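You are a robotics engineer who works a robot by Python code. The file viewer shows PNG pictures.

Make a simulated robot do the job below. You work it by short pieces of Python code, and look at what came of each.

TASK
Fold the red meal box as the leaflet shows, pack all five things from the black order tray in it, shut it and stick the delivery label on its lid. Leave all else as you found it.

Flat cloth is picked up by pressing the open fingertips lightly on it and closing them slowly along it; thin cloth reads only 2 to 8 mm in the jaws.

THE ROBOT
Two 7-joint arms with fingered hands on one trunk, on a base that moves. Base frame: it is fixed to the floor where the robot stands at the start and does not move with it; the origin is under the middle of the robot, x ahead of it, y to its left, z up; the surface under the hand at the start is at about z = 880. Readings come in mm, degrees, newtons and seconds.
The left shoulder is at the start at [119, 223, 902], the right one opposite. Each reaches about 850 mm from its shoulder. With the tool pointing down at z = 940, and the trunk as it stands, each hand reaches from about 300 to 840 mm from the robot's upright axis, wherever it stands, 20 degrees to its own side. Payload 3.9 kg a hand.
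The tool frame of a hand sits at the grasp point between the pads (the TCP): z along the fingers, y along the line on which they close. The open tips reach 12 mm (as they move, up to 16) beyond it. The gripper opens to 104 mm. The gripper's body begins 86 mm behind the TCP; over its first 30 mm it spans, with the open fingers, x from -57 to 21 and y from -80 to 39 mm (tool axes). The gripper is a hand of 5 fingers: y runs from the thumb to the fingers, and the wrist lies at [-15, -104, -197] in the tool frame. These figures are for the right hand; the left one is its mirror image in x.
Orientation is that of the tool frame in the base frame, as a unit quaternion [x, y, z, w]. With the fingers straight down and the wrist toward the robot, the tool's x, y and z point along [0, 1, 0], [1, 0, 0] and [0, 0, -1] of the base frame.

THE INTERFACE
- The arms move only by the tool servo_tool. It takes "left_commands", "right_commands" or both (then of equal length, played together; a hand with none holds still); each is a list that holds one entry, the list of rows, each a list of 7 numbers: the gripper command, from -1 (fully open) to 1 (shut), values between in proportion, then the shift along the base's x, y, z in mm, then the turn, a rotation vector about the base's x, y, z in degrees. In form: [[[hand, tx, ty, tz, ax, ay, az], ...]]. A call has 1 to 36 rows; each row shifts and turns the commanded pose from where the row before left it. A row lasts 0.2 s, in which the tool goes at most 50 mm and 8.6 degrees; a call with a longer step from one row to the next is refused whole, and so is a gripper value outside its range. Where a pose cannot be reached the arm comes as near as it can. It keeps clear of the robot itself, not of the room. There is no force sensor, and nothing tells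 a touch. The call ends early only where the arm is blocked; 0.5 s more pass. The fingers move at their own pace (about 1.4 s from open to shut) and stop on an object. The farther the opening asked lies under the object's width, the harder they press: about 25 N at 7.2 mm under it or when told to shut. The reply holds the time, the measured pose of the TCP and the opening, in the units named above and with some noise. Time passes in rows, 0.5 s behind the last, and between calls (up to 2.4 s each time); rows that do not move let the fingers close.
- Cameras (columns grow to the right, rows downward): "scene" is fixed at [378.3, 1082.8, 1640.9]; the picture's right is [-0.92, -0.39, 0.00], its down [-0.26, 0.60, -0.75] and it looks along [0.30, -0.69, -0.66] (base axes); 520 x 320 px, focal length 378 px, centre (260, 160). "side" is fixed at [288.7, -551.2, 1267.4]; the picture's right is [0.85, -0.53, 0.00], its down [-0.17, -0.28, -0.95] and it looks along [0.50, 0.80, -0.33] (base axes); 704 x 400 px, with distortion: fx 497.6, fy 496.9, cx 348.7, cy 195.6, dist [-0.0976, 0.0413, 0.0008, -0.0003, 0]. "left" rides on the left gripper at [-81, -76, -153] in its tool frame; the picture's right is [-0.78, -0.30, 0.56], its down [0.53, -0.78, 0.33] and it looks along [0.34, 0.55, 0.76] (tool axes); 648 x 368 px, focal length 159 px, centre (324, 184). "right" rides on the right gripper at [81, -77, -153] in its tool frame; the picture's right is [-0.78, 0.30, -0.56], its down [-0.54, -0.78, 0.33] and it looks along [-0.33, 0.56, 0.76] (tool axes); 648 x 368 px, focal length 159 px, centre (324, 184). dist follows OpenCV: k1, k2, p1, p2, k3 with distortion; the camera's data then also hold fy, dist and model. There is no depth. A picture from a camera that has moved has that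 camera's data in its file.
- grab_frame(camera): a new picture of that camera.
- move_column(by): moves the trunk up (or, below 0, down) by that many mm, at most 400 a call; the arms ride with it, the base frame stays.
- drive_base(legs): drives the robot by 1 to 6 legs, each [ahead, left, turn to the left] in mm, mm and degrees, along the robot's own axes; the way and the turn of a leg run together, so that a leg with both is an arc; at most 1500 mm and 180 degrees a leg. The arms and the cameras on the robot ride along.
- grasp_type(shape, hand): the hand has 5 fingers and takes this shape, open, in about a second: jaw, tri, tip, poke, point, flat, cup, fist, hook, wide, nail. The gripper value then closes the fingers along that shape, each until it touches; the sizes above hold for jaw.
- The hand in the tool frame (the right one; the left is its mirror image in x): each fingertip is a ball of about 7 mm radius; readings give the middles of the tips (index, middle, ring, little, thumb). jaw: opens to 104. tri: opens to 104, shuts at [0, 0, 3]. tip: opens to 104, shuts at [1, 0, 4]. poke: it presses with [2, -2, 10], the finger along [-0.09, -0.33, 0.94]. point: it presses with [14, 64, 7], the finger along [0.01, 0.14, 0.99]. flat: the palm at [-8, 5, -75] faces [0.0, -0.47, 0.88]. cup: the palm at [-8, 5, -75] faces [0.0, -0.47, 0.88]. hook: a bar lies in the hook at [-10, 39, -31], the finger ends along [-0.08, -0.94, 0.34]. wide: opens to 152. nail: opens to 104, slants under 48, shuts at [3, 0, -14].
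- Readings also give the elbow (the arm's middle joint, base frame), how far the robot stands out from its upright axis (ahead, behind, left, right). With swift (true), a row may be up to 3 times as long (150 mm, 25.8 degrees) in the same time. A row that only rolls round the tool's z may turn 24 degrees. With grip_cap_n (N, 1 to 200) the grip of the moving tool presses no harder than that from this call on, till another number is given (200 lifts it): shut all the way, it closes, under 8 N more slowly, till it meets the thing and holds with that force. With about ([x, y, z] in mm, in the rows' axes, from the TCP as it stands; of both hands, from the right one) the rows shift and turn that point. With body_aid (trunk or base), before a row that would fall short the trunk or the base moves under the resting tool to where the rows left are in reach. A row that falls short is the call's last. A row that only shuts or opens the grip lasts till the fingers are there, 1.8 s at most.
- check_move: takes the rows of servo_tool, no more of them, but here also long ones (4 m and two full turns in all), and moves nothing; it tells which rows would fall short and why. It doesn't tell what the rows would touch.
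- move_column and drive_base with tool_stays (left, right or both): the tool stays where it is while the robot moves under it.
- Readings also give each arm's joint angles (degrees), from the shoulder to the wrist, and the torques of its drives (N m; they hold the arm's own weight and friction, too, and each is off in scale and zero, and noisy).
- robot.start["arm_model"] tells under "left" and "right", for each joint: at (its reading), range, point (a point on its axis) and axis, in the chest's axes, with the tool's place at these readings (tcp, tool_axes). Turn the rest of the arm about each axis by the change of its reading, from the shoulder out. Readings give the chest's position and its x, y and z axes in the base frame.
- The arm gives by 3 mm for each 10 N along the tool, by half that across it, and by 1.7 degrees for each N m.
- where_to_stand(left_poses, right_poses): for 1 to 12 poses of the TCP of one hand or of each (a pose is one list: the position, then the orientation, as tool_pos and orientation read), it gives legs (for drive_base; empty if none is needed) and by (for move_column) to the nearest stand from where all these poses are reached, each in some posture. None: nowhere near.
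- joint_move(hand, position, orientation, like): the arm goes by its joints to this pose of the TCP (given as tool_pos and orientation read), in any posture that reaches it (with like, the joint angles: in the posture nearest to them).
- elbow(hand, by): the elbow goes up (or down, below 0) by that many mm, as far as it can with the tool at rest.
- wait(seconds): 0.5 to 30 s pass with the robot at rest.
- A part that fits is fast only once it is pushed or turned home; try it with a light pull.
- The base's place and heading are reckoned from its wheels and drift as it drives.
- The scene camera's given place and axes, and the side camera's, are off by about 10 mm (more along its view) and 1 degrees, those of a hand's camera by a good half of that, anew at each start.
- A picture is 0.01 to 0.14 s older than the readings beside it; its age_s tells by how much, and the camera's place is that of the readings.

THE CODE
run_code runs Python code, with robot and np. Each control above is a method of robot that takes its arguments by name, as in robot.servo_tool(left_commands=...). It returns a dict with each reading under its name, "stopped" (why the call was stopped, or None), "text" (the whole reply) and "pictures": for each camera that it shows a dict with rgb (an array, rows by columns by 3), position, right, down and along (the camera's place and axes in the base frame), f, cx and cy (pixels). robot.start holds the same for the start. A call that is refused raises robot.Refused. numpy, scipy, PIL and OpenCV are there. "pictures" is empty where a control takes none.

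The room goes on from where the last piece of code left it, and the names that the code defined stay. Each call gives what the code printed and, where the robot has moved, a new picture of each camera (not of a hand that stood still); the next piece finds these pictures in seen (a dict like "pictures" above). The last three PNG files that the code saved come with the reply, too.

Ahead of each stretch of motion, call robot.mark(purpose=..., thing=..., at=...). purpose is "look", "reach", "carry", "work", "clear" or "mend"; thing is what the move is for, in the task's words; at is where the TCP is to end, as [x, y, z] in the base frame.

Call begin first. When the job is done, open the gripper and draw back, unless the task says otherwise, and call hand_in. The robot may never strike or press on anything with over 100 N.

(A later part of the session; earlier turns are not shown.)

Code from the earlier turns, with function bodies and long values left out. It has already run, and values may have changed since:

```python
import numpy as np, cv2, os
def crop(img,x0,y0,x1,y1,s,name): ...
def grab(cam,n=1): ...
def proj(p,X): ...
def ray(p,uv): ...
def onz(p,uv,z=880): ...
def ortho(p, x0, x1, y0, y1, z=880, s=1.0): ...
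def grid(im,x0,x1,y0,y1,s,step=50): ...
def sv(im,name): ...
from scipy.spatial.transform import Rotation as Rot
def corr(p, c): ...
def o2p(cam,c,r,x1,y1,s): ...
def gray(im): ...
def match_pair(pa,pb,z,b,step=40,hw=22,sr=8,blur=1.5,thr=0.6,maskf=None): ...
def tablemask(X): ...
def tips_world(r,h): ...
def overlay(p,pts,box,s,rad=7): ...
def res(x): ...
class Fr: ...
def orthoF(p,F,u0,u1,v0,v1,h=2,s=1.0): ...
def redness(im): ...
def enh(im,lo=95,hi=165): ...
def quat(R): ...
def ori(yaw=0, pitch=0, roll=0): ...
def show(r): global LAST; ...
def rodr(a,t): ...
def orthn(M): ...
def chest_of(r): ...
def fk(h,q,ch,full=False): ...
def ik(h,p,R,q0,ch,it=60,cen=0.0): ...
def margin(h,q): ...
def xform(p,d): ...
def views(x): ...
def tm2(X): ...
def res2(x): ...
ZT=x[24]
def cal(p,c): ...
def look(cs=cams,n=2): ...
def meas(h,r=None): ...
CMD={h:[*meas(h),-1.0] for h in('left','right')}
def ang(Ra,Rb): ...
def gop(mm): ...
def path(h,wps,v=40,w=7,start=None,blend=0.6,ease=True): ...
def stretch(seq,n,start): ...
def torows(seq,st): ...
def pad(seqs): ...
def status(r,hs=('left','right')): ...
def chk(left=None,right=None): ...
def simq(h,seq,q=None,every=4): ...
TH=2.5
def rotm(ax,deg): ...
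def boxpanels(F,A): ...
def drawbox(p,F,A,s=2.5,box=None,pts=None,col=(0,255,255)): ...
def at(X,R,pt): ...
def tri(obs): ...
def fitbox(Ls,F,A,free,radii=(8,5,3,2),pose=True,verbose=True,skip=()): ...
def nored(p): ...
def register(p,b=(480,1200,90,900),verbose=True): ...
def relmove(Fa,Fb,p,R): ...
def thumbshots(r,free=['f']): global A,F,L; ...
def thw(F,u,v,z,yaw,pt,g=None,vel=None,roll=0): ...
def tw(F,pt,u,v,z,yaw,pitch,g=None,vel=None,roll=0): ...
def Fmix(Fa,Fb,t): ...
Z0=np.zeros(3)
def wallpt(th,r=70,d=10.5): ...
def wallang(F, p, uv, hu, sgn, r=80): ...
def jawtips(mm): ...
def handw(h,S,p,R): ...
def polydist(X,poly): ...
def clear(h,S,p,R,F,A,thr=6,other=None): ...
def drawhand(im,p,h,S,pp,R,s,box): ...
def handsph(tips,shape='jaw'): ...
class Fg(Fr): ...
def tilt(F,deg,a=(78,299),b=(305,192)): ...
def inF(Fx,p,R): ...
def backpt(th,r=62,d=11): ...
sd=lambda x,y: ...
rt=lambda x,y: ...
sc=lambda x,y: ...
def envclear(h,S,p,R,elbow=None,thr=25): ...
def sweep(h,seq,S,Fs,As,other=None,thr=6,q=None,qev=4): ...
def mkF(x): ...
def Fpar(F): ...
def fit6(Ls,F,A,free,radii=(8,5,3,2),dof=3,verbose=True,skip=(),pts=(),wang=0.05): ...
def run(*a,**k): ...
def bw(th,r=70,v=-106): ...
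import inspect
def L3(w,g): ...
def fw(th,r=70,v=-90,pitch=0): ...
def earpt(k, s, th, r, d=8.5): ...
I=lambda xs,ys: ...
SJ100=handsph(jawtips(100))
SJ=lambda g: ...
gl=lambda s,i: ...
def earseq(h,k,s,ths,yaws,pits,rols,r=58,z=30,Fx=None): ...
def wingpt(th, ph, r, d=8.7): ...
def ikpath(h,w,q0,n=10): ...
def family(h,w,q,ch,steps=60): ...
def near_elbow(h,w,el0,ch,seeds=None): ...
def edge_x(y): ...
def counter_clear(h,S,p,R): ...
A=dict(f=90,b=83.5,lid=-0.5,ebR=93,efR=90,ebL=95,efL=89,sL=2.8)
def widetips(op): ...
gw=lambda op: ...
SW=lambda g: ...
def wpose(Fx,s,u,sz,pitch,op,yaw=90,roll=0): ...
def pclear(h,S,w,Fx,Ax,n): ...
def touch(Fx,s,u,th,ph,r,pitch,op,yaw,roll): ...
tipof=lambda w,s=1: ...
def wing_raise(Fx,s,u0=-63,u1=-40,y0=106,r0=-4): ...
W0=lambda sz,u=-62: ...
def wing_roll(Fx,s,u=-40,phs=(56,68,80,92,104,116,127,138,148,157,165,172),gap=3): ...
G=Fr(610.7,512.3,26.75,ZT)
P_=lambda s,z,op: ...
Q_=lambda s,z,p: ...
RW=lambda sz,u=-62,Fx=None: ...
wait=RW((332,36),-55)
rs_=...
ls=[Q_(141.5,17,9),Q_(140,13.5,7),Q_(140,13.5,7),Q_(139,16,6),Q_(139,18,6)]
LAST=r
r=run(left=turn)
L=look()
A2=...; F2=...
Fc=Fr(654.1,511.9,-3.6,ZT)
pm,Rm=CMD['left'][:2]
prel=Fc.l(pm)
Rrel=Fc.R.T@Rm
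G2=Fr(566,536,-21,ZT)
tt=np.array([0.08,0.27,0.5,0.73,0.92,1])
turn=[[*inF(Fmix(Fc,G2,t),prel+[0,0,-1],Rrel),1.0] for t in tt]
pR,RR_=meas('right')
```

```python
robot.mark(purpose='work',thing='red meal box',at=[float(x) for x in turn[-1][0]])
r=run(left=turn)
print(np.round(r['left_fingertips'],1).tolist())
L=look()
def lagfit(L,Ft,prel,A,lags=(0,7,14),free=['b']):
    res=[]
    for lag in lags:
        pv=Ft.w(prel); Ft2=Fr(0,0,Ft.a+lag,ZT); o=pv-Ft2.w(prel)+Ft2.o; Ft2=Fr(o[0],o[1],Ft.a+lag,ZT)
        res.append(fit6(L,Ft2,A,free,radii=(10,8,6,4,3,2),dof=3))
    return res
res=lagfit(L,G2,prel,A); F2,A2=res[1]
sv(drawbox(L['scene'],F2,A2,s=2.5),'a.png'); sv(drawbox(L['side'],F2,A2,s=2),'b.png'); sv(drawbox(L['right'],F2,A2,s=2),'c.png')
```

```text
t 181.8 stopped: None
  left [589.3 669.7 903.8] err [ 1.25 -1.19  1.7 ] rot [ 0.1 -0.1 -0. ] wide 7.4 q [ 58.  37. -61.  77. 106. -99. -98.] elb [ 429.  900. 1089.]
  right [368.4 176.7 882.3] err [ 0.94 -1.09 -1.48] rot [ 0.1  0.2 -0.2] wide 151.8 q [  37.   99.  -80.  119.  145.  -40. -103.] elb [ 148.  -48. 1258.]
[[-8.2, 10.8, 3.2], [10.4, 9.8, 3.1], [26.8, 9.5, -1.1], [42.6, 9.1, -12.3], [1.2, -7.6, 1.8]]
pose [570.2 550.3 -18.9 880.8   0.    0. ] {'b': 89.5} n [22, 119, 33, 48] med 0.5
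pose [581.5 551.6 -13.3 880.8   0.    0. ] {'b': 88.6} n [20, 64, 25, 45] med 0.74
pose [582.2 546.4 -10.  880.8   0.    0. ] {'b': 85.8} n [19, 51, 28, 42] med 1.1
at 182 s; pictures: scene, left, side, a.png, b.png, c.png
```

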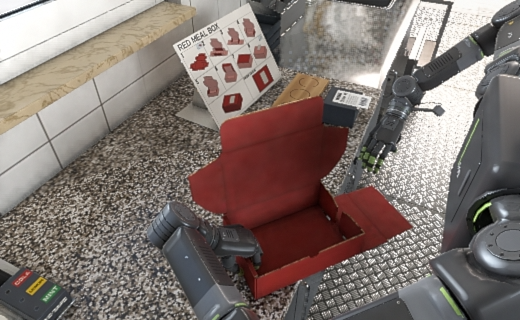

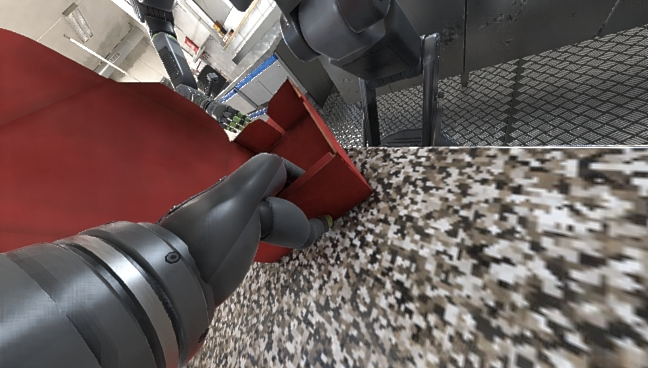

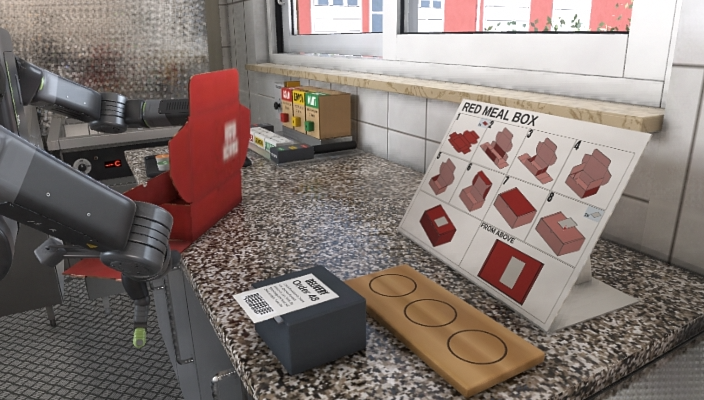

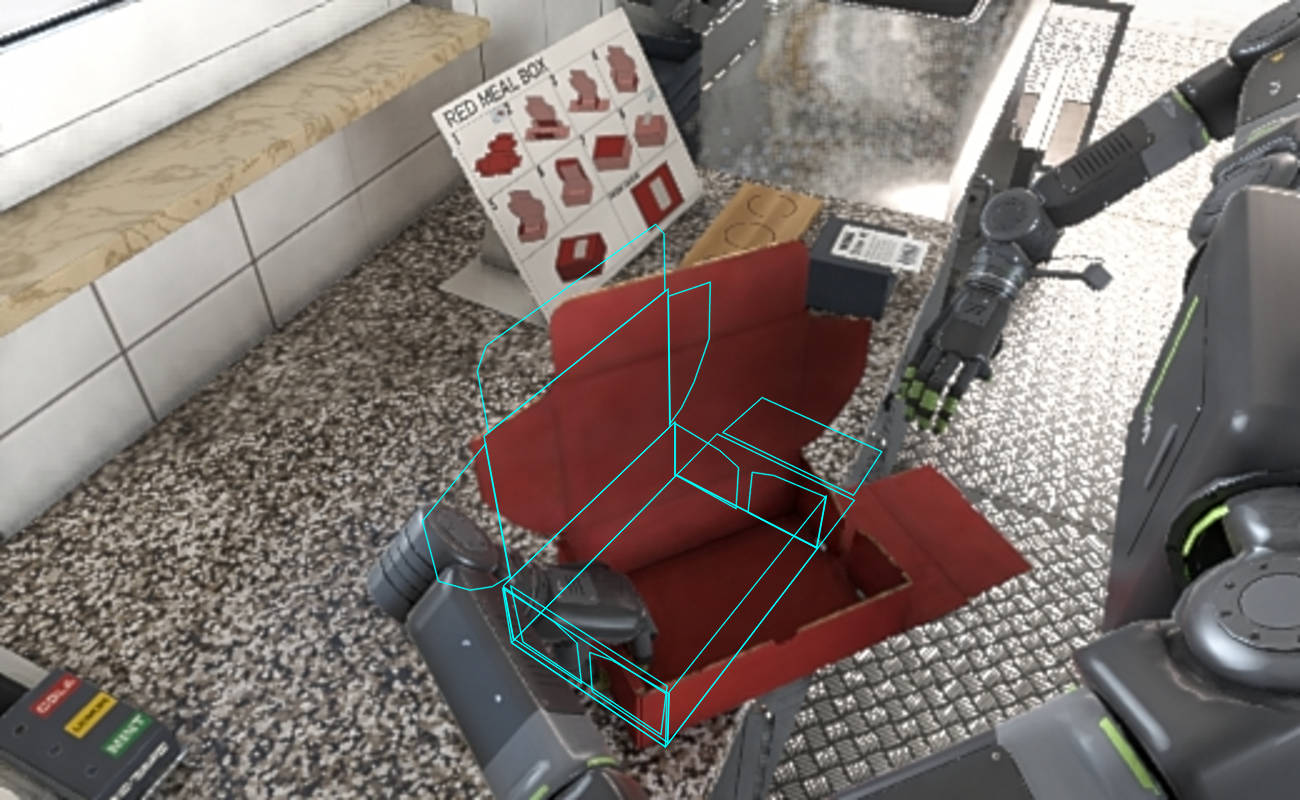

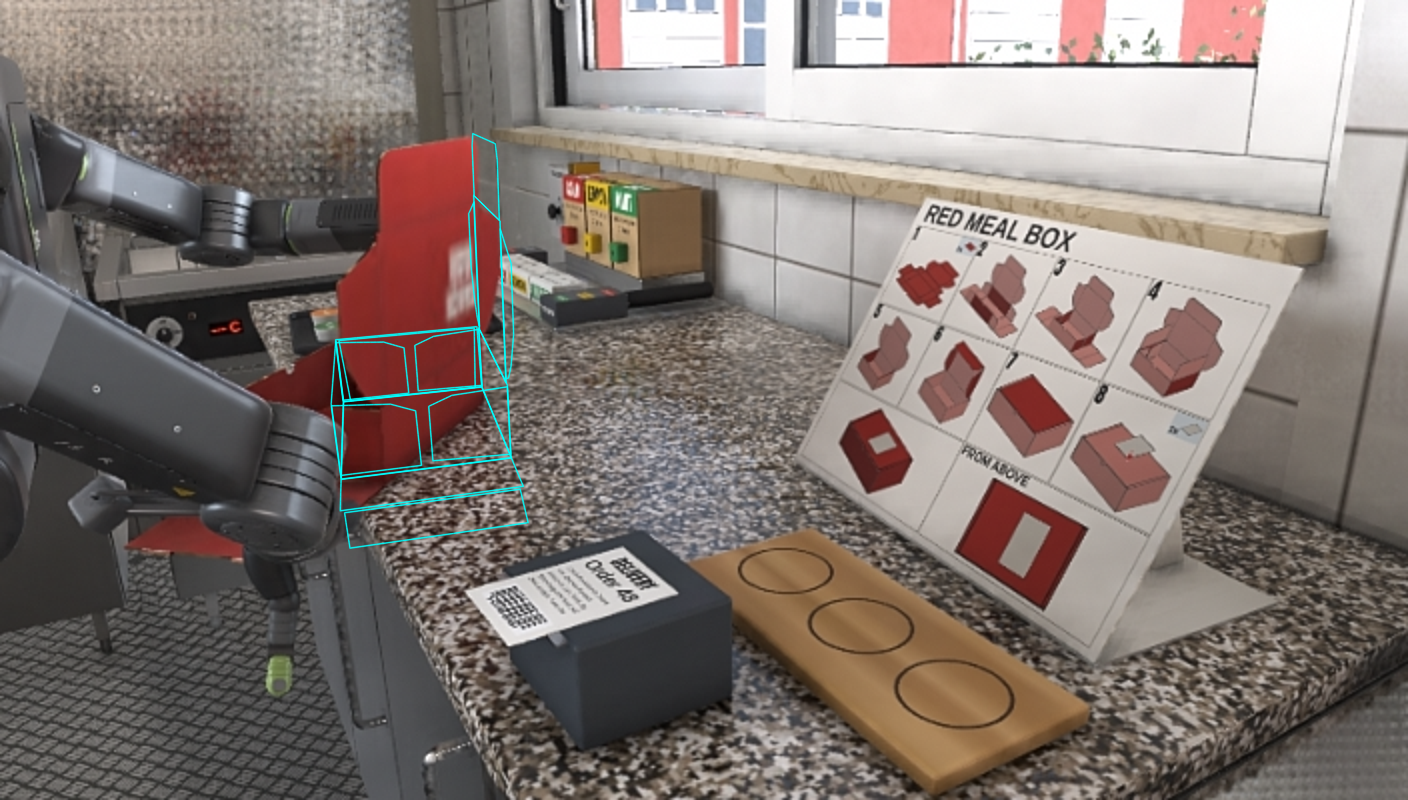

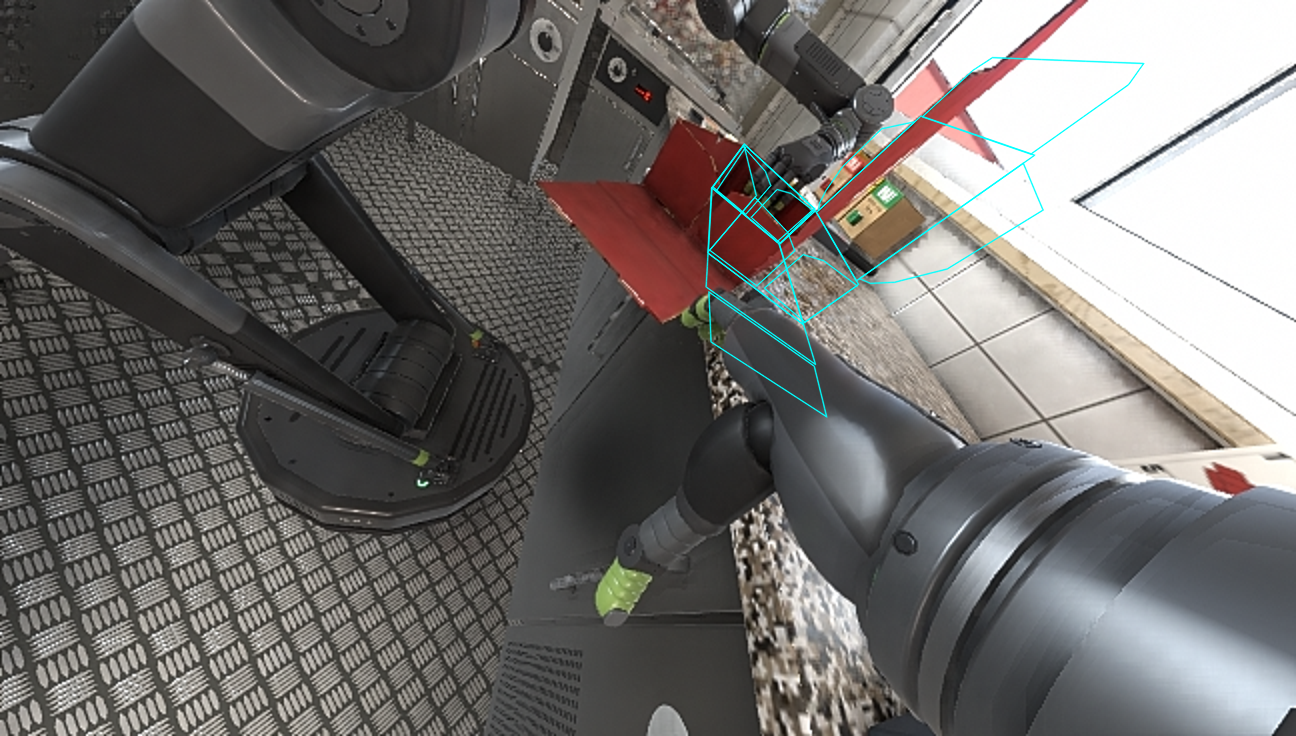

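```python
res=lagfit(L,G2,np.array([-34,133,22.]),A,lags=(-22,-28))
F2,A2=fit6(L,res[1][0],res[1][1],['b','sR'],radii=(6,4,3,2),dof=6)
sv(drawbox(L['scene'],F2,A2,s=2.5),'a.png'); sv(drawbox(L['side'],F2,A2,s=2),'b.png'); sv(drawbox(L['right'],F2,A2,s=2),'c.png')
print(F2.l(meas('left')[0]), F2.l(tips_world(LAST,'right')).round(0))
```

```text
pose [522.4 553.1 -42.2 880.8   0.    0. ] {'b': 86.4} n [247, 217, 121, 332] med 0.54
pose [522.4 553.1 -42.2 880.8   0.    0. ] {'b': 86.4} n [247, 217, 121, 332] med 0.54
pose [522.4 552.9 -42.2 881.2   0.1  -0. ] {'b': 86.6, 'sR': -0.1} n [246, 216, 126, 334] med 0.51
[-28.95 131.45  22.56] [[  99. -315.   32.]
 [ 114. -306.   31.]
 [ 128. -298.   34.]
 [ 151. -301.   49.]
 [ 176. -459.   -2.]]
at 182 s; pictures: a.png, b.png, c.png
```

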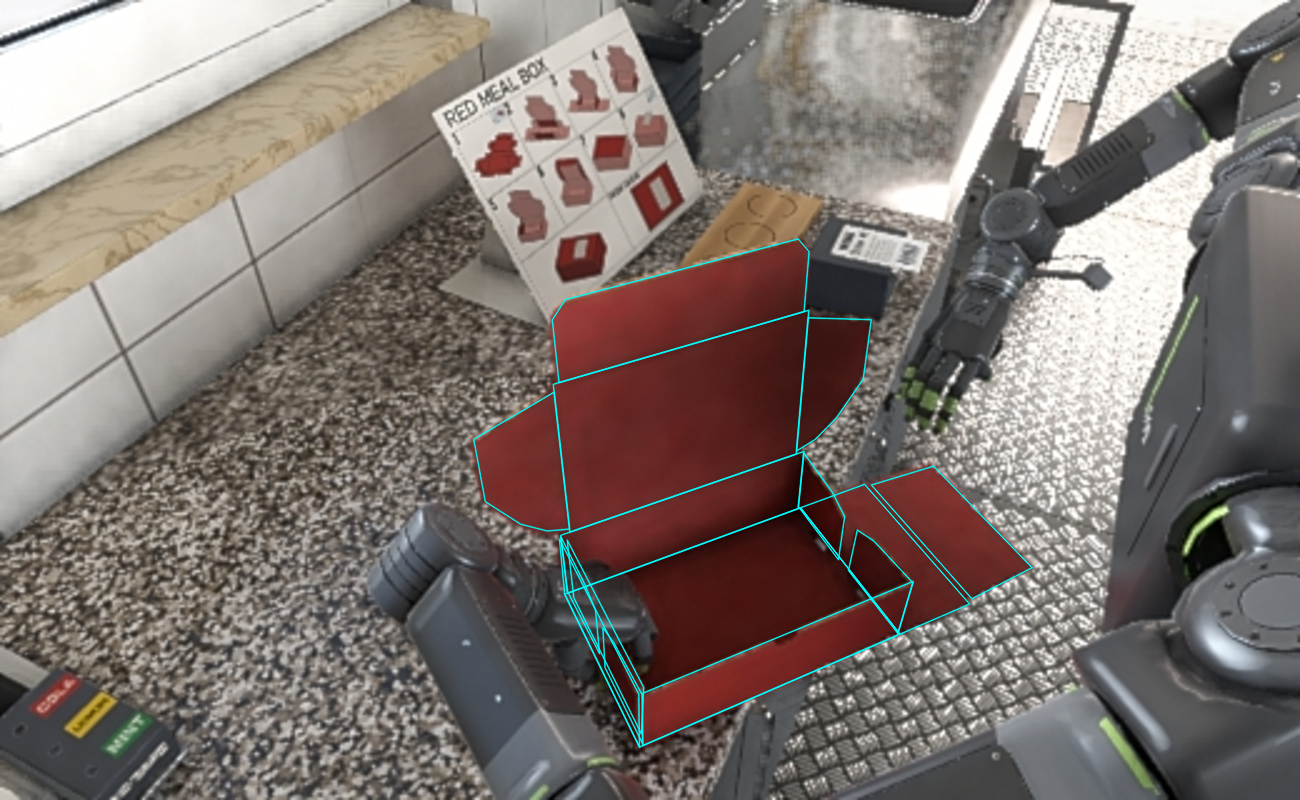

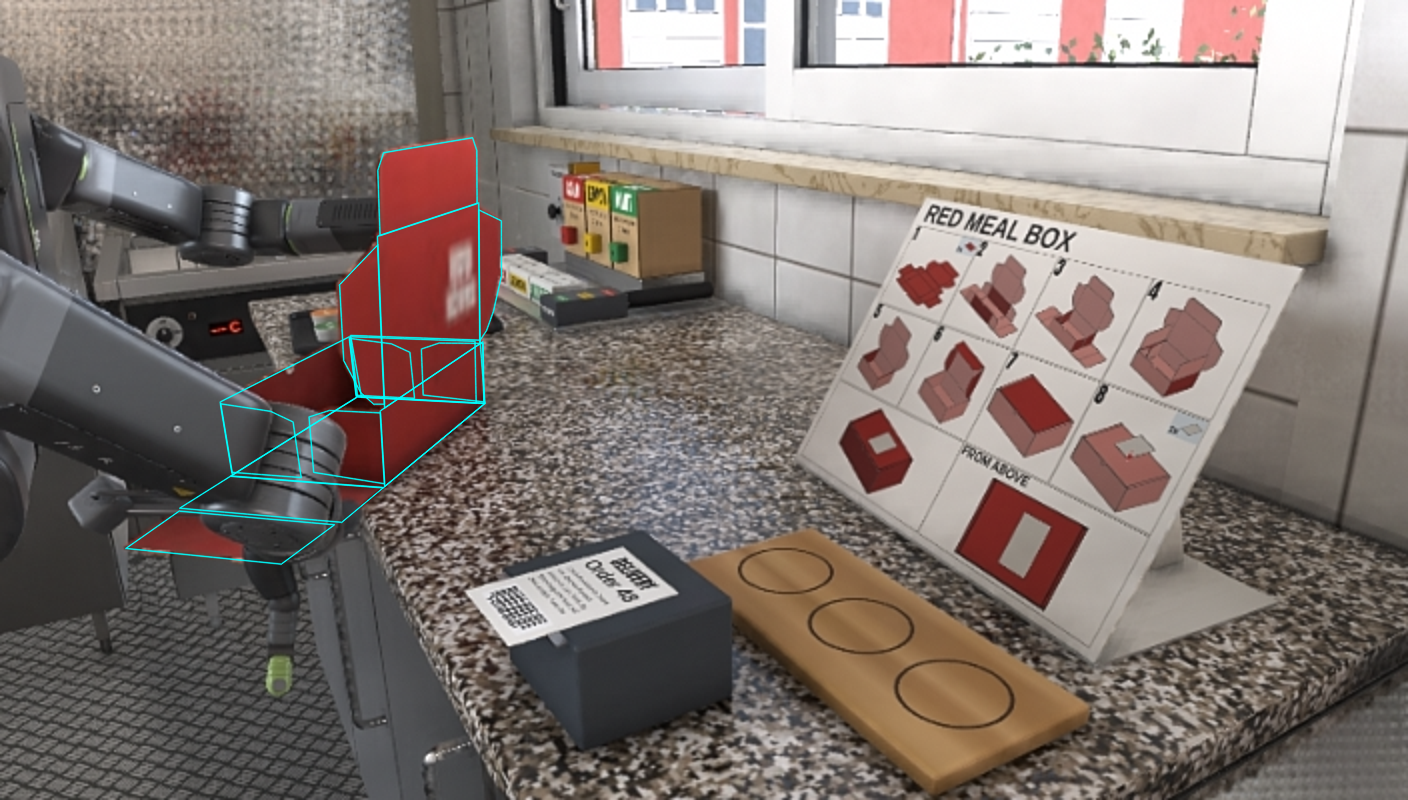

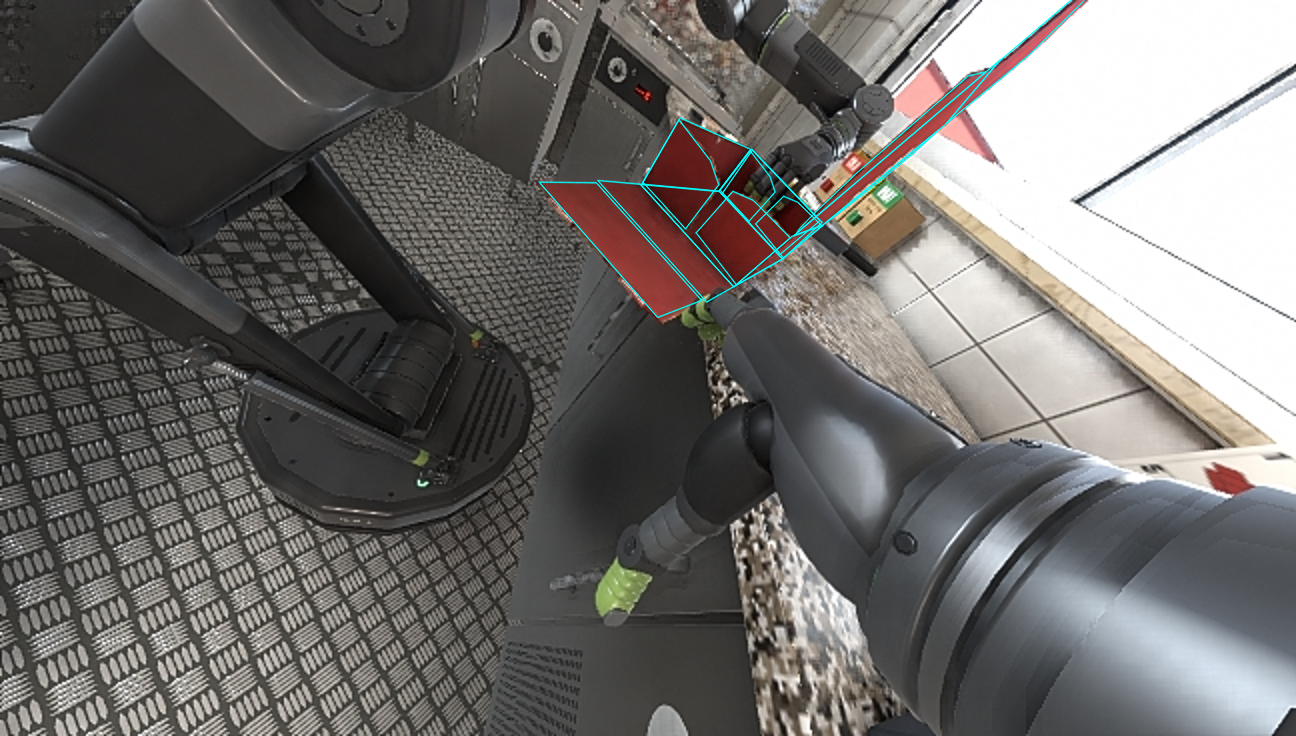

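```python
Fc=Fr(522.4,553.0,-42.2,ZT); pm,Rm=CMD['left'][:2]
tgt=(np.array([622,645,pm[2]]),Rot.from_euler('z',17,degrees=True).as_matrix()@Rm,1.0)
seq=path('left',[tgt],w=3.6)
robot.mark(purpose='mend',thing='red meal box',at=[float(x) for x in tgt[0]])
r=run(left=seq)
print(np.round(r['left_fingertips'],1).tolist())
L=look()
prel=np.array([-29,131.5,22.5]); Ft=Fr(0,0,-25,ZT); o=meas('left')[0]-Ft.w(prel)+Ft.o; Ft=Fr(o[0],o[1],-25,ZT)
res=lagfit(L,Ft,prel,A,lags=(0,-6,-12)); F2,A2=res[1]
sv(drawbox(L['scene'],F2,A2,s=2.5),'a.png'); sv(drawbox(L['side'],F2,A2,s=2),'b.png'); sv(drawbox(L['right'],F2,A2,s=2),'c.png')
```

```text
t 183.4 stopped: None
  left [622.2 644.3 903.9] err [ 0.2 -0.7  1.8] rot [ 0.4  0.3 -0. ] wide 6.8 q [ 58.  35. -58.  74. 104. -90. -86.] elb [ 435.  892. 1084.]
  right [368.  176.6 882.1] err [ 0.54 -1.19 -1.68] rot [ 0.1  0.2 -0.2] wide 151.8 q [  37.   99.  -80.  119.  145.  -40. -103.] elb [ 148.  -48. 1258.]
[[-3.4, 11.1, 4.2], [10.4, 9.8, 3.1], [26.8, 9.5, -1.1], [42.0, 9.0, -12.6], [1.2, -7.6, 1.8]]
pose [592.4 513.6 -25.5 880.8   0.    0. ] {'b': 86.5} n [232, 311, 180, 265] med 0.45
pose [592.4 513.6 -25.5 880.8   0.    0. ] {'b': 86.5} n [232, 311, 180, 265] med 0.45
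pose [592.4 513.5 -25.5 880.8   0.    0. ] {'b': 86.5} n [232, 311, 180, 266] med 0.45
at 183 s; pictures: scene, left, side, a.png, b.png, c.png
```

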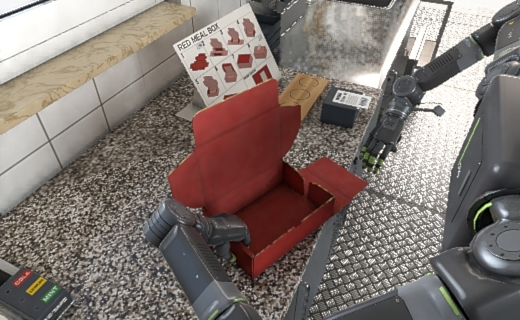

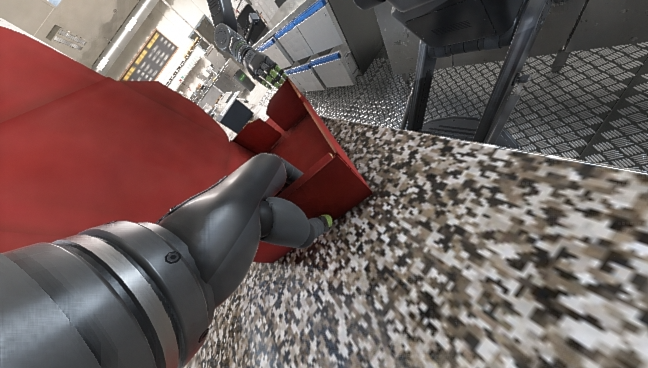

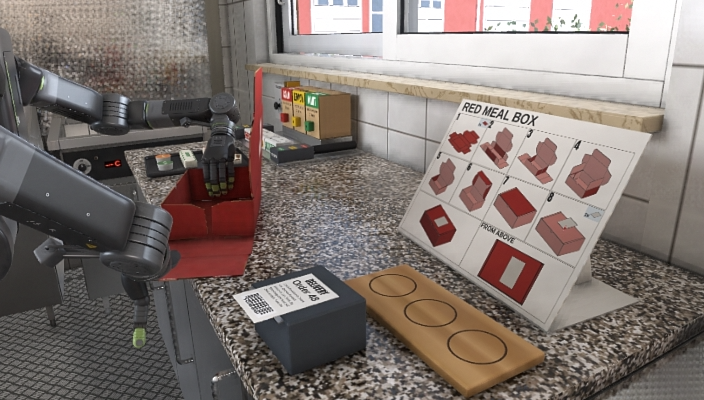

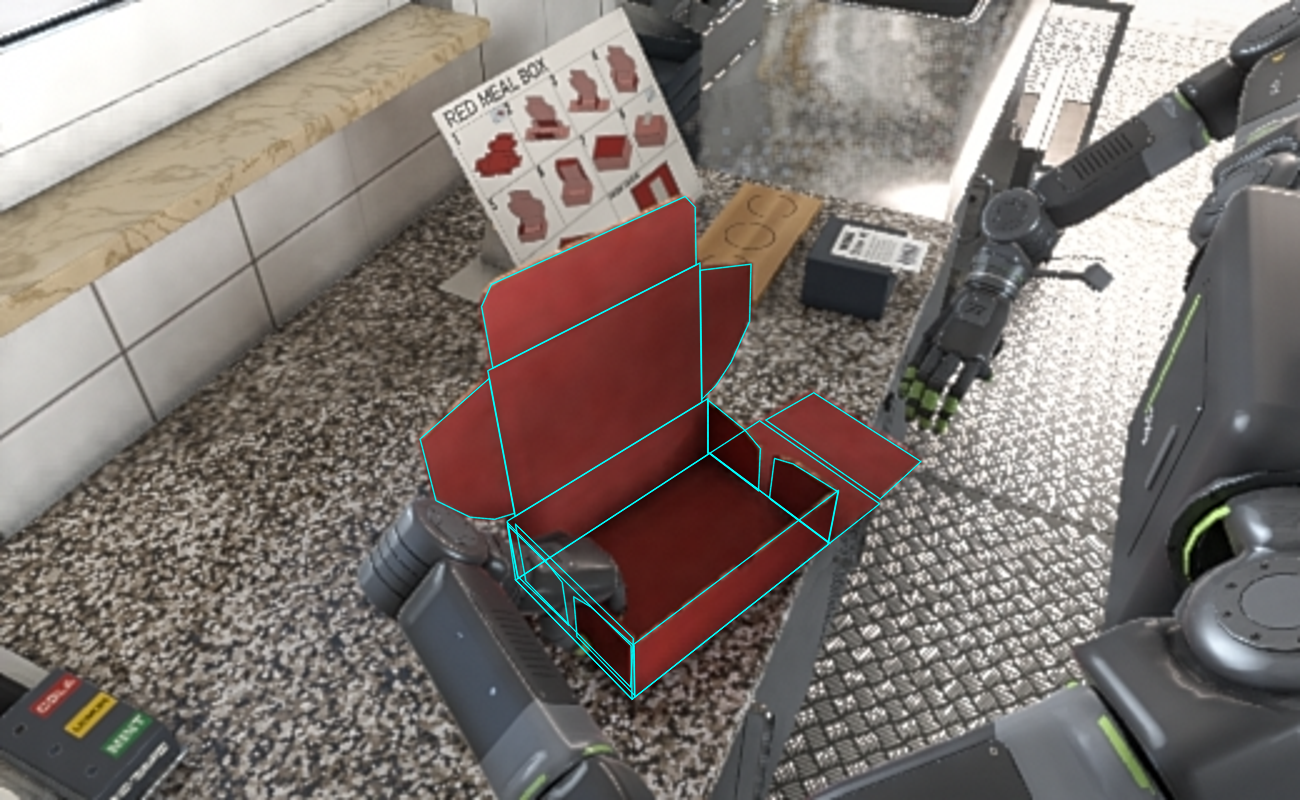

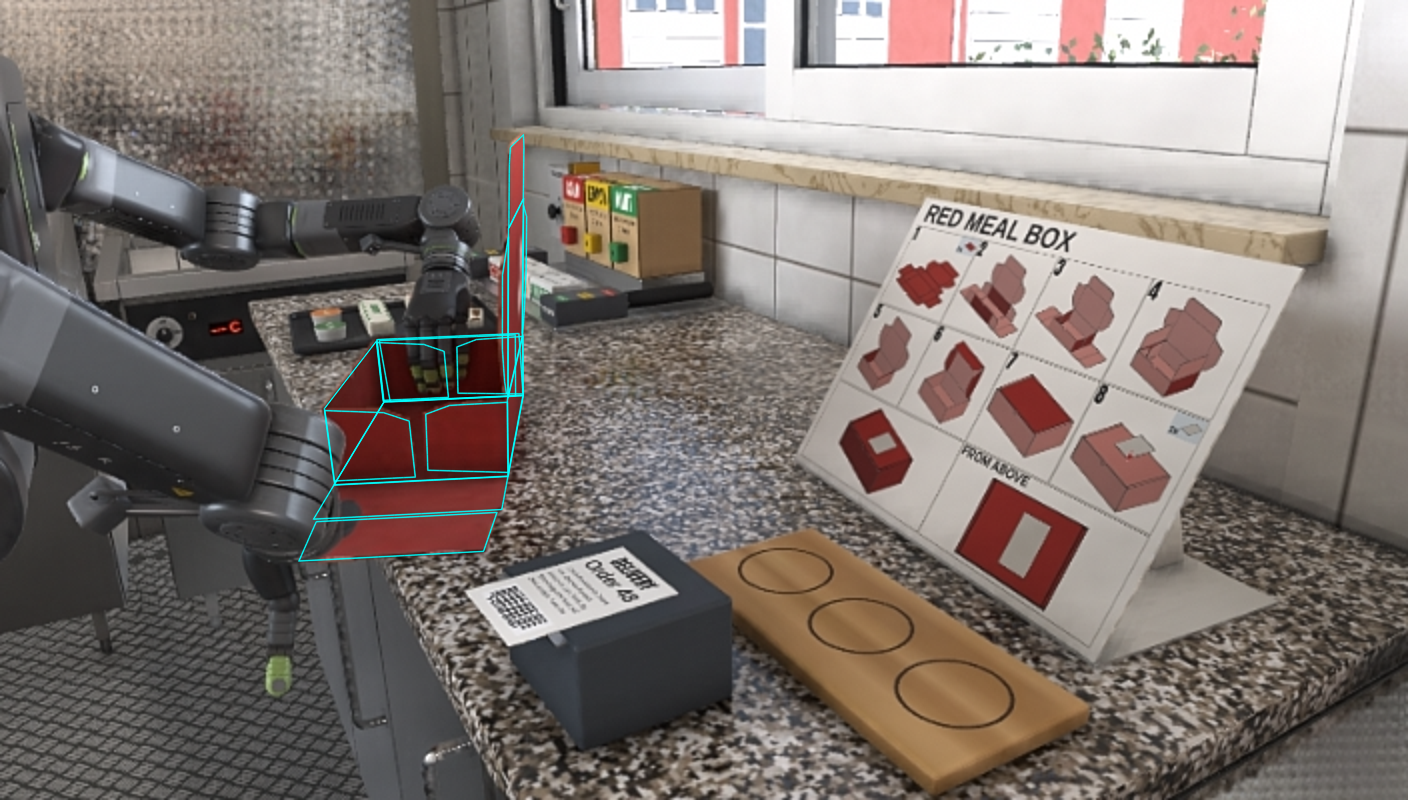

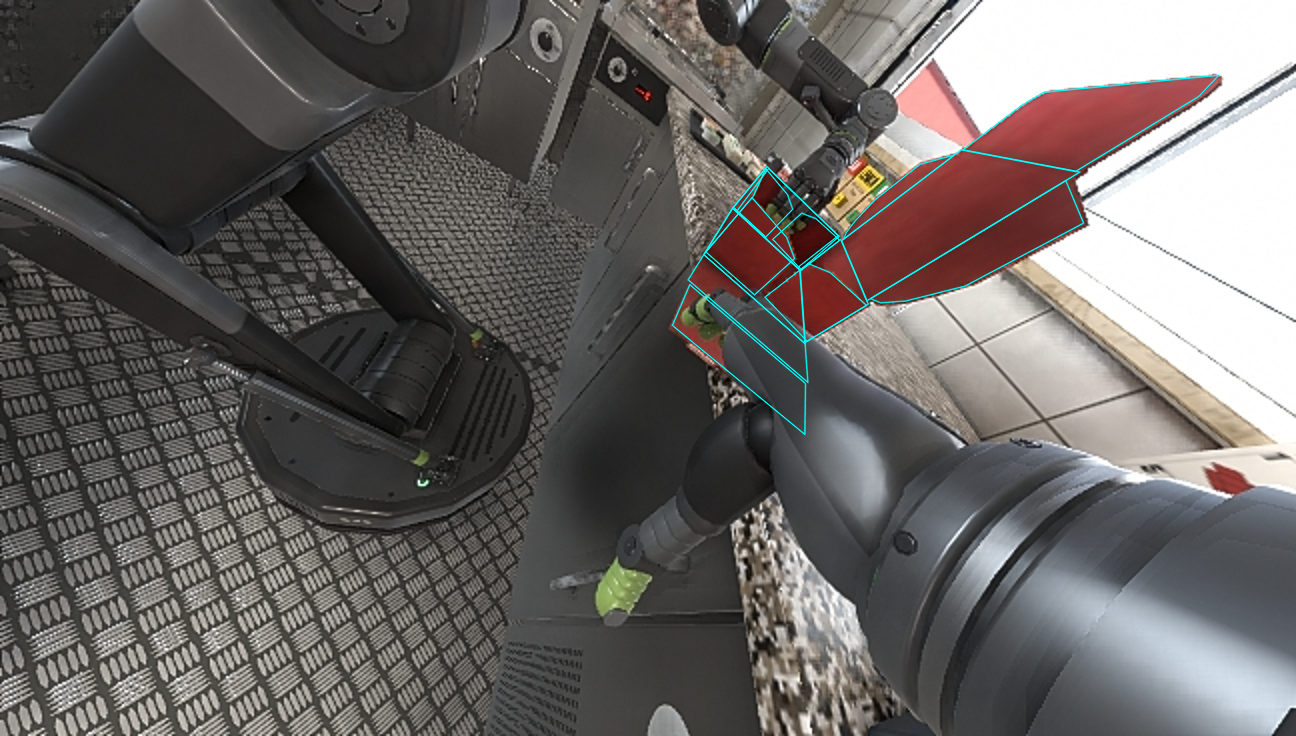

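```python
G=Fr(592.4,513.6,-25.5,ZT)
p0,R0c=CMD['left'][:2]
holdL=tw(G,Z0,-25,116,5.5,-90,-3,gw(100))
op=[[p0+[0,0,-1.5],R0c,1.0],[p0+[0,0,-1.5],R0c,gw(40)]]
hs=op+path('left',[tw(G,Z0,-27,122,24,-92,2,gw(75)),tw(G,Z0,-25,116,22,-90,-3,gw(100))],v=14,w=3,start=op[-1])
hs+=[list(hs[-1])]+path('left',[holdL],v=9,start=hs[-1])
sweep('left',hs,SW,G,A,thr=3,qev=5)
robot.mark(purpose='reach',thing='floor of the red meal box',at=[float(x) for x in holdL[0]])
r=run(left=hs)
L=look()
F2,A2=fit6(L,G,A,['b','sR'],radii=(6,4,3,2),dof=3)
print(F2.l(tips_world(r,'left')).round(1))
sv(drawbox(L['scene'],None,A2,s=5,box=(170,150,390,300)),'a.png'); sv(drawbox(L['side'],None,A2,s=6,box=(140,130,300,290)),'b.png'); sv(drawbox(L['left'],None,A2,s=4,box=(200,60,460,280)),'c.png')
```

```text
0 [622. 645. 901.] [ 57.  35. -58.  73. 104. -90. -87.]  idx-efL:-3 mid-efL:-2 ring-efL:0 thumb-efL:-2 lit-ebL:2 idx-sL:-0 mid-sL:1 thumb-sL:-5 palm-sL:2 idx-iL:-6 mid-iL:-5 ring-iL:-3 lit-iL:-1 thumb-iL:1 palm-iL:-0 
1 [622. 645. 901.]   palm-sL:2 palm-iL:-0 
2 [622. 642. 902.]   palm-iL:2 
5 [620. 631. 903.] [ 59.  36. -63.  81.  99. -85. -76.]   
8 [620. 629. 895.]   idx-base:-2 mid-base:-3 ring-base:1 thumb-sL:1 mid-table:-1 
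9 [620. 629. 886.] [ 59.  36. -64.  81.  97. -82. -76.]  idx-base:-7 mid-base:-6 ring-base:-7 thumb-sL:-4 palm-sL:1 thumb-iL:1 palm-iL:-2 mid-table:-9 
t 186.8 stopped: None
  left [620.7 628.3 894.9] err [ 0.93 -0.76  8.55] rot [-1.4  0.3 -0.2] wide 93.3 q [ 57.  35. -60.  81.  96. -85. -76.] elb [ 436.  893. 1088.]
  right [366.9 178.2 883.2] err [-0.56  0.41 -0.58] rot [ 0.1  0.2 -0.2] wide 151.8 q [  37.   99.  -80.  119.  145.  -40. -103.] elb [ 148.  -48. 1258.]
pose [591.9 511.6 -25.3 880.8   0.    0. ] {'b': 86.5, 'sR': 0.0} n [205, 322, 143, 259] med 0.43
[[-29.6  61.6   9.2]
 [-14.5  62.8  10. ]
 [  3.8  59.7  12.3]
 [ 18.6  61.4  31.4]
 [-23.3 175.   13.5]]
at 187 s; pictures: scene, left, side, a.png, b.png, c.png
```

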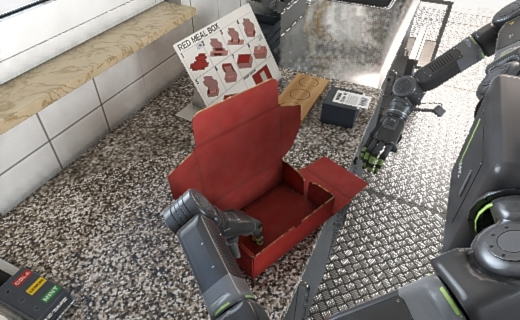

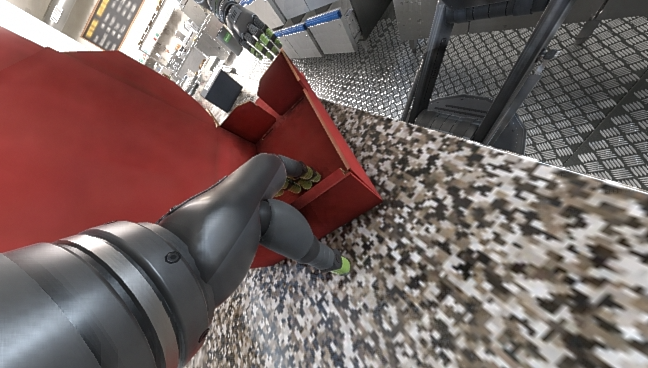

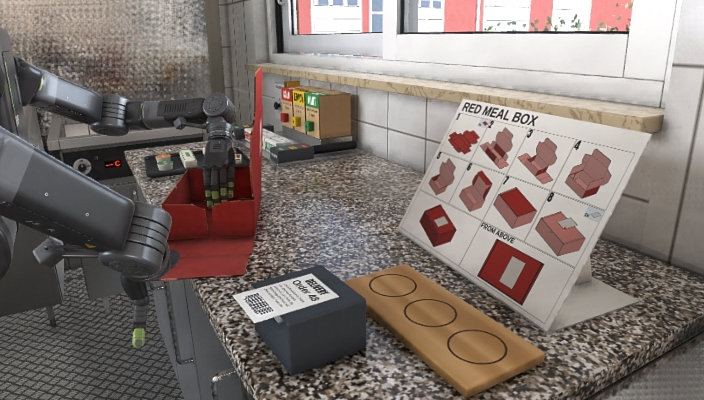

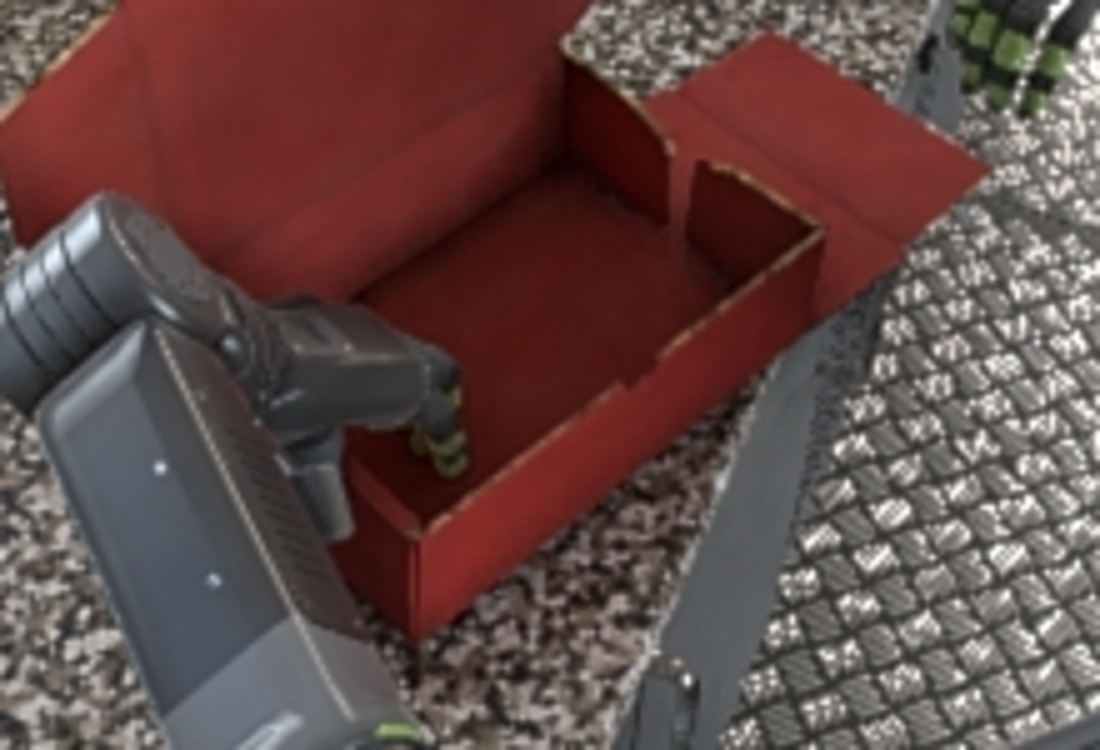

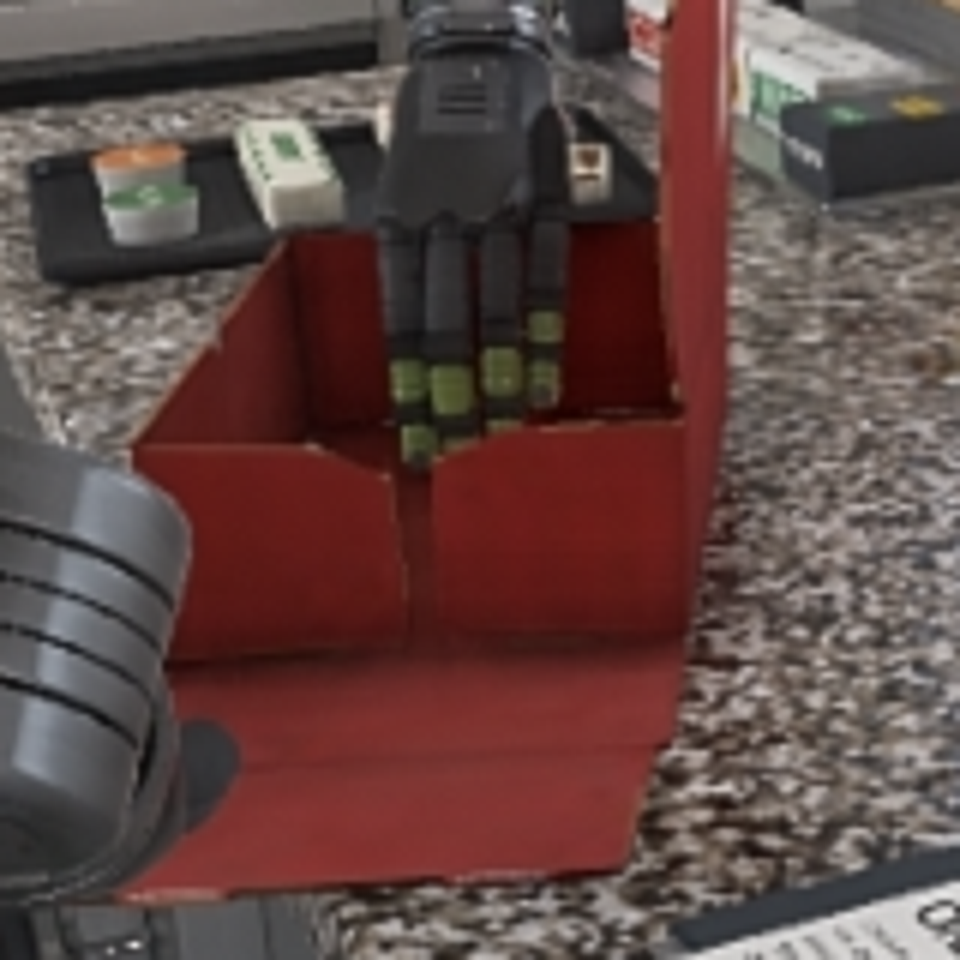

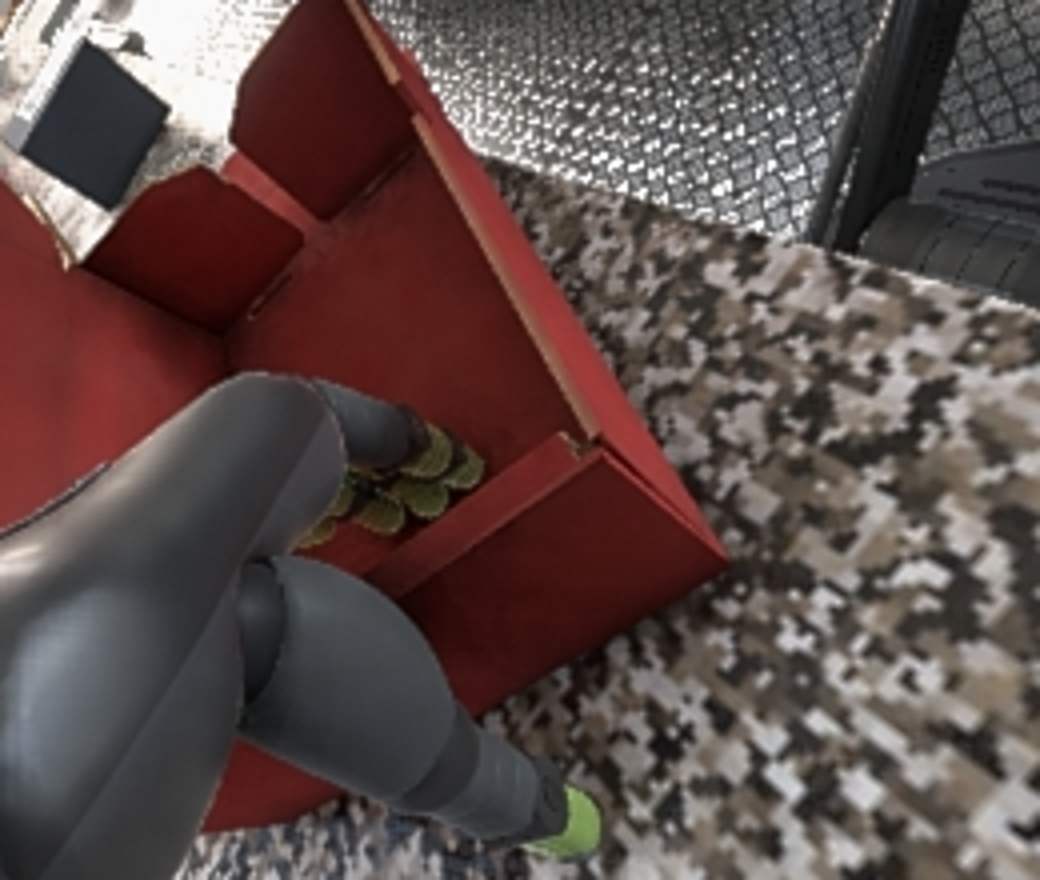

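```python
src=inspect.getsource(boxpanels).replace('s*220','s*222'); exec(src)
G=Fr(591.9,511.8,-25.3,ZT)
def wingpt(th,ph,r,d=8.2):
    t=np.radians(th); f=np.radians(ph)
    P=np.array([133,TH/2])+81*np.array([np.cos(t),np.sin(t)])+8*np.array([np.cos(t+f/2),np.sin(t+f/2)])
    e=np.array([np.cos(t+f),np.sin(t+f)]); return P+r*e+d*np.array([e[1],-e[0]])
def wing_raise(Fx,s,u0=-63,u1=-32,y0=100,r0=-3):
    out=[];cf=[]
    for th,ph,r,op,p in((0,0,69,152,12),(8,0,67,152,12),(18,1,64,152,13),(28,2,61,152,14),(38,3,58,152,15),(49,5,56,152,16),(60,7,56,140,17),(71,9,57,128,18),(82,12,58,116,19),(90,21,60,104,19),(90,37,61,93,19),(90,53,62,84,18)):
        t=min(1,th/70); w,d=touch(Fx,s,u0+(u1-u0)*th/90,th,ph,r,p,op,y0+(90-y0)*t,s*r0*(1-t)); out.append(w); cf.append((th,ph))
    return out,cf
def wing_roll(Fx,s,u=-32):
    phs=(68,82,96,110,123,135,146,155,162); out=[]
    for ph in phs: out.append(wpose(Fx,s,u,wingpt(90,ph,np.interp(ph,[53,160],[62,65])),np.interp(ph,[53,100,160],[18,10,-8]),84))
    return out,[(90,p) for p in phs]
up,cf1=wing_raise(G,-1); ro,cf2=wing_roll(G,-1); cf=cf1+cf2
print([tipof(w,-1) for w in up+ro])
RW=lambda sz,u=-63:wpose(G,-1,u,sz,12,152,yaw=100,roll=3)
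print('now',tipof([*CMD['right'][:2],-1],-1))
und=[RW((326,20),-52),RW((324,0),-59),RW((322,-14)),RW((313,-27)),RW((301,-32)),up[0]]
print([(clear('right',SW(-1),*w[:2],G,A,6).split('thumb-table')[0],counter_clear('right',SW(-1),*w[:2])) for w in und+up[1:3]])
oL=('left',SJ100,*meas('left'))
qR=sweep('right',und,SW,G,A,thr=-200,other=oL,qev=3)
qR=sweep('right',up[1:]+ro,SW,G,lambda i:dict(A,sR=cf[i+1][0],rR=cf[i+1][1]),thr=-2,other=oL,qev=3,q=qR)
print(clear('right',SW(gw(84)),*ro[-1][:2],G,dict(A,sR=90,rR=162),10))
chk(right=und+up[1:]+ro)
```

```text
[[-63.0, -291.0, -37.0], [-60.0, -292.0, -10.0], [-57.0, -287.0, 23.0], [-53.0, -276.0, 53.0], [-50.0, -260.0, 79.0], [-46.0, -237.0, 105.0], [-42.0, -211.0, 125.0], [-39.0, -181.0, 140.0], [-35.0, -149.0, 148.0], [-32.0, -118.0, 149.0], [-32.0, -101.0, 144.0], [-32.0, -85.0, 134.0], [-32.0, -74.0, 120.0], [-32.0, -67.0, 105.0], [-32.0, -63.0, 89.0], [-32.0, -64.0, 73.0], [-32.0, -68.0, 58.0], [-32.0, -74.0, 46.0], [-32.0, -82.0, 36.0], [-32.0, -90.0, 29.0], [-32.0, -97.0, 24.0]]
now [-70.0, -319.0, 36.0]
[('', 'lit-counter:27'), ('', 'lit-counter:18'), ('', 'lit-counter:19'), ('', 'lit-counter:15'), ('mid-iR:5 ', 'lit-counter:11'), ('mid-iR:-0 ring-iR:6 ', 'lit-counter:7'), ('idx-iR:-7 mid-iR:-8 ring-iR:-8 lit-iR:-8 ', 'lit-counter:5'), ('', 'ring-counter:27')]
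0 [380. 163. 868.] [  38.   97.  -82.  114.  146.  -41. -106.]   
3 [376. 180. 821.] [  26.   90.  -76.  111.  147.  -35. -110.]   
5 [385. 200. 810.] [  14.   86.  -63.  112.  140.  -33. -104.]   
0 [386. 198. 838.] [  14.   91.  -61.  116.  143.  -32. -103.]  thumb-table:-55 
1 [390. 202. 869.]   thumb-table:-25 
3 [405. 226. 923.] [ 35.  98. -71. 128. 141. -30. -89.]   
6 [449. 305. 996.] [ 38.  90. -56. 138. 108. -28. -39.]   
9 [ 495.  389. 1011.] [ 42.  65. -50. 135.  79. -43.  -7.]   
12 [511. 422. 978.] [ 45.  53. -55. 130.  67. -53.   0.]   
15 [511. 421. 940.] [ 48.  48. -62. 127.  63. -62.   3.]   
18 [501. 401. 919.] [ 53.  47. -68. 125.  63. -68.   5.]   
19 [499. 395. 915.] [ 54.  47. -69. 125.  64. -69.   5.]   
idx-iR:-0 mid-iR:-1 ring-iR:2 lit-iR:8 palm-iR:8
26 rows: every row is in reach
right fingertips at the last pose, as now bent (base frame): [[528.0, 472.0, 917.0], [544.0, 466.0, 917.0], [560.0, 460.0, 920.0], [573.0, 448.0, 940.0], [463.0, 321.0, 941.0]]
at 187 s; pictures: scene, side
```

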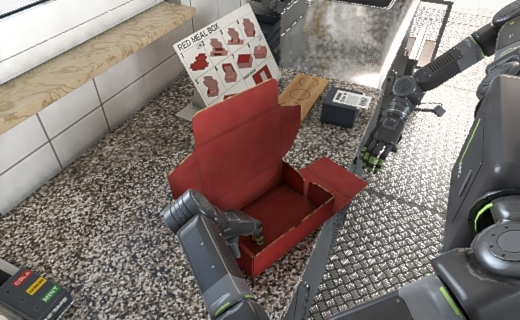

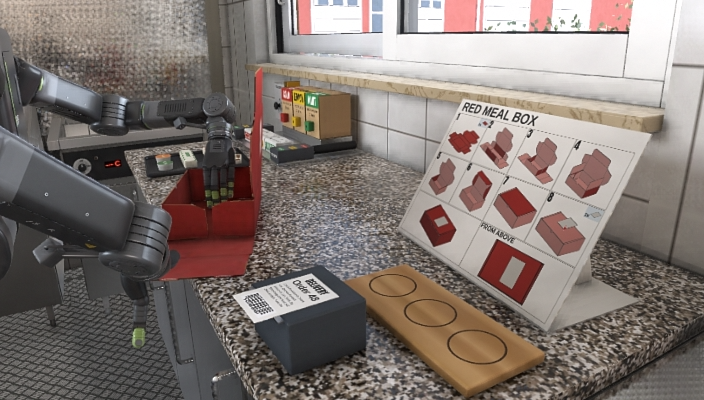

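```python
ys=np.arange(100,700,40.); E=np.c_[edge_x(ys),ys,np.full(len(ys),ZT)]
def dots(p,X,s,box):
    im=drawbox(p,None,A,s=s,box=box)
    for u in proj(p,X):
        if abs(u).max()<3000: cv2.circle(im,(int((u[0]-box[0])*s),int((u[1]-box[1])*s)),2,(0,255,255),-1)
    return im
sv(dots(L['right'],E,5,(280,60,440,260)),'a.png'); sv(dots(L['scene'],E,5,(280,90,400,300)),'b.png')
up,cf1=wing_raise(G,-1,u0=-67); RW=lambda sz,u=-67:wpose(G,-1,u,sz,12,152,yaw=100,roll=3)
und=[RW((324,19),-68),RW((324,0)),RW((322,-15)),RW((313,-28)),RW((301,-33)),up[0]]
print([counter_clear('right',SW(-1),*w[:2]) for w in und+up[1:3]])
```

```text
['lit-counter:36', 'lit-counter:25', 'lit-counter:23', 'lit-counter:19', 'lit-counter:14', 'lit-counter:10', 'lit-counter:8', 'lit-counter:28']
at 187 s; pictures: a.png, b.png
```

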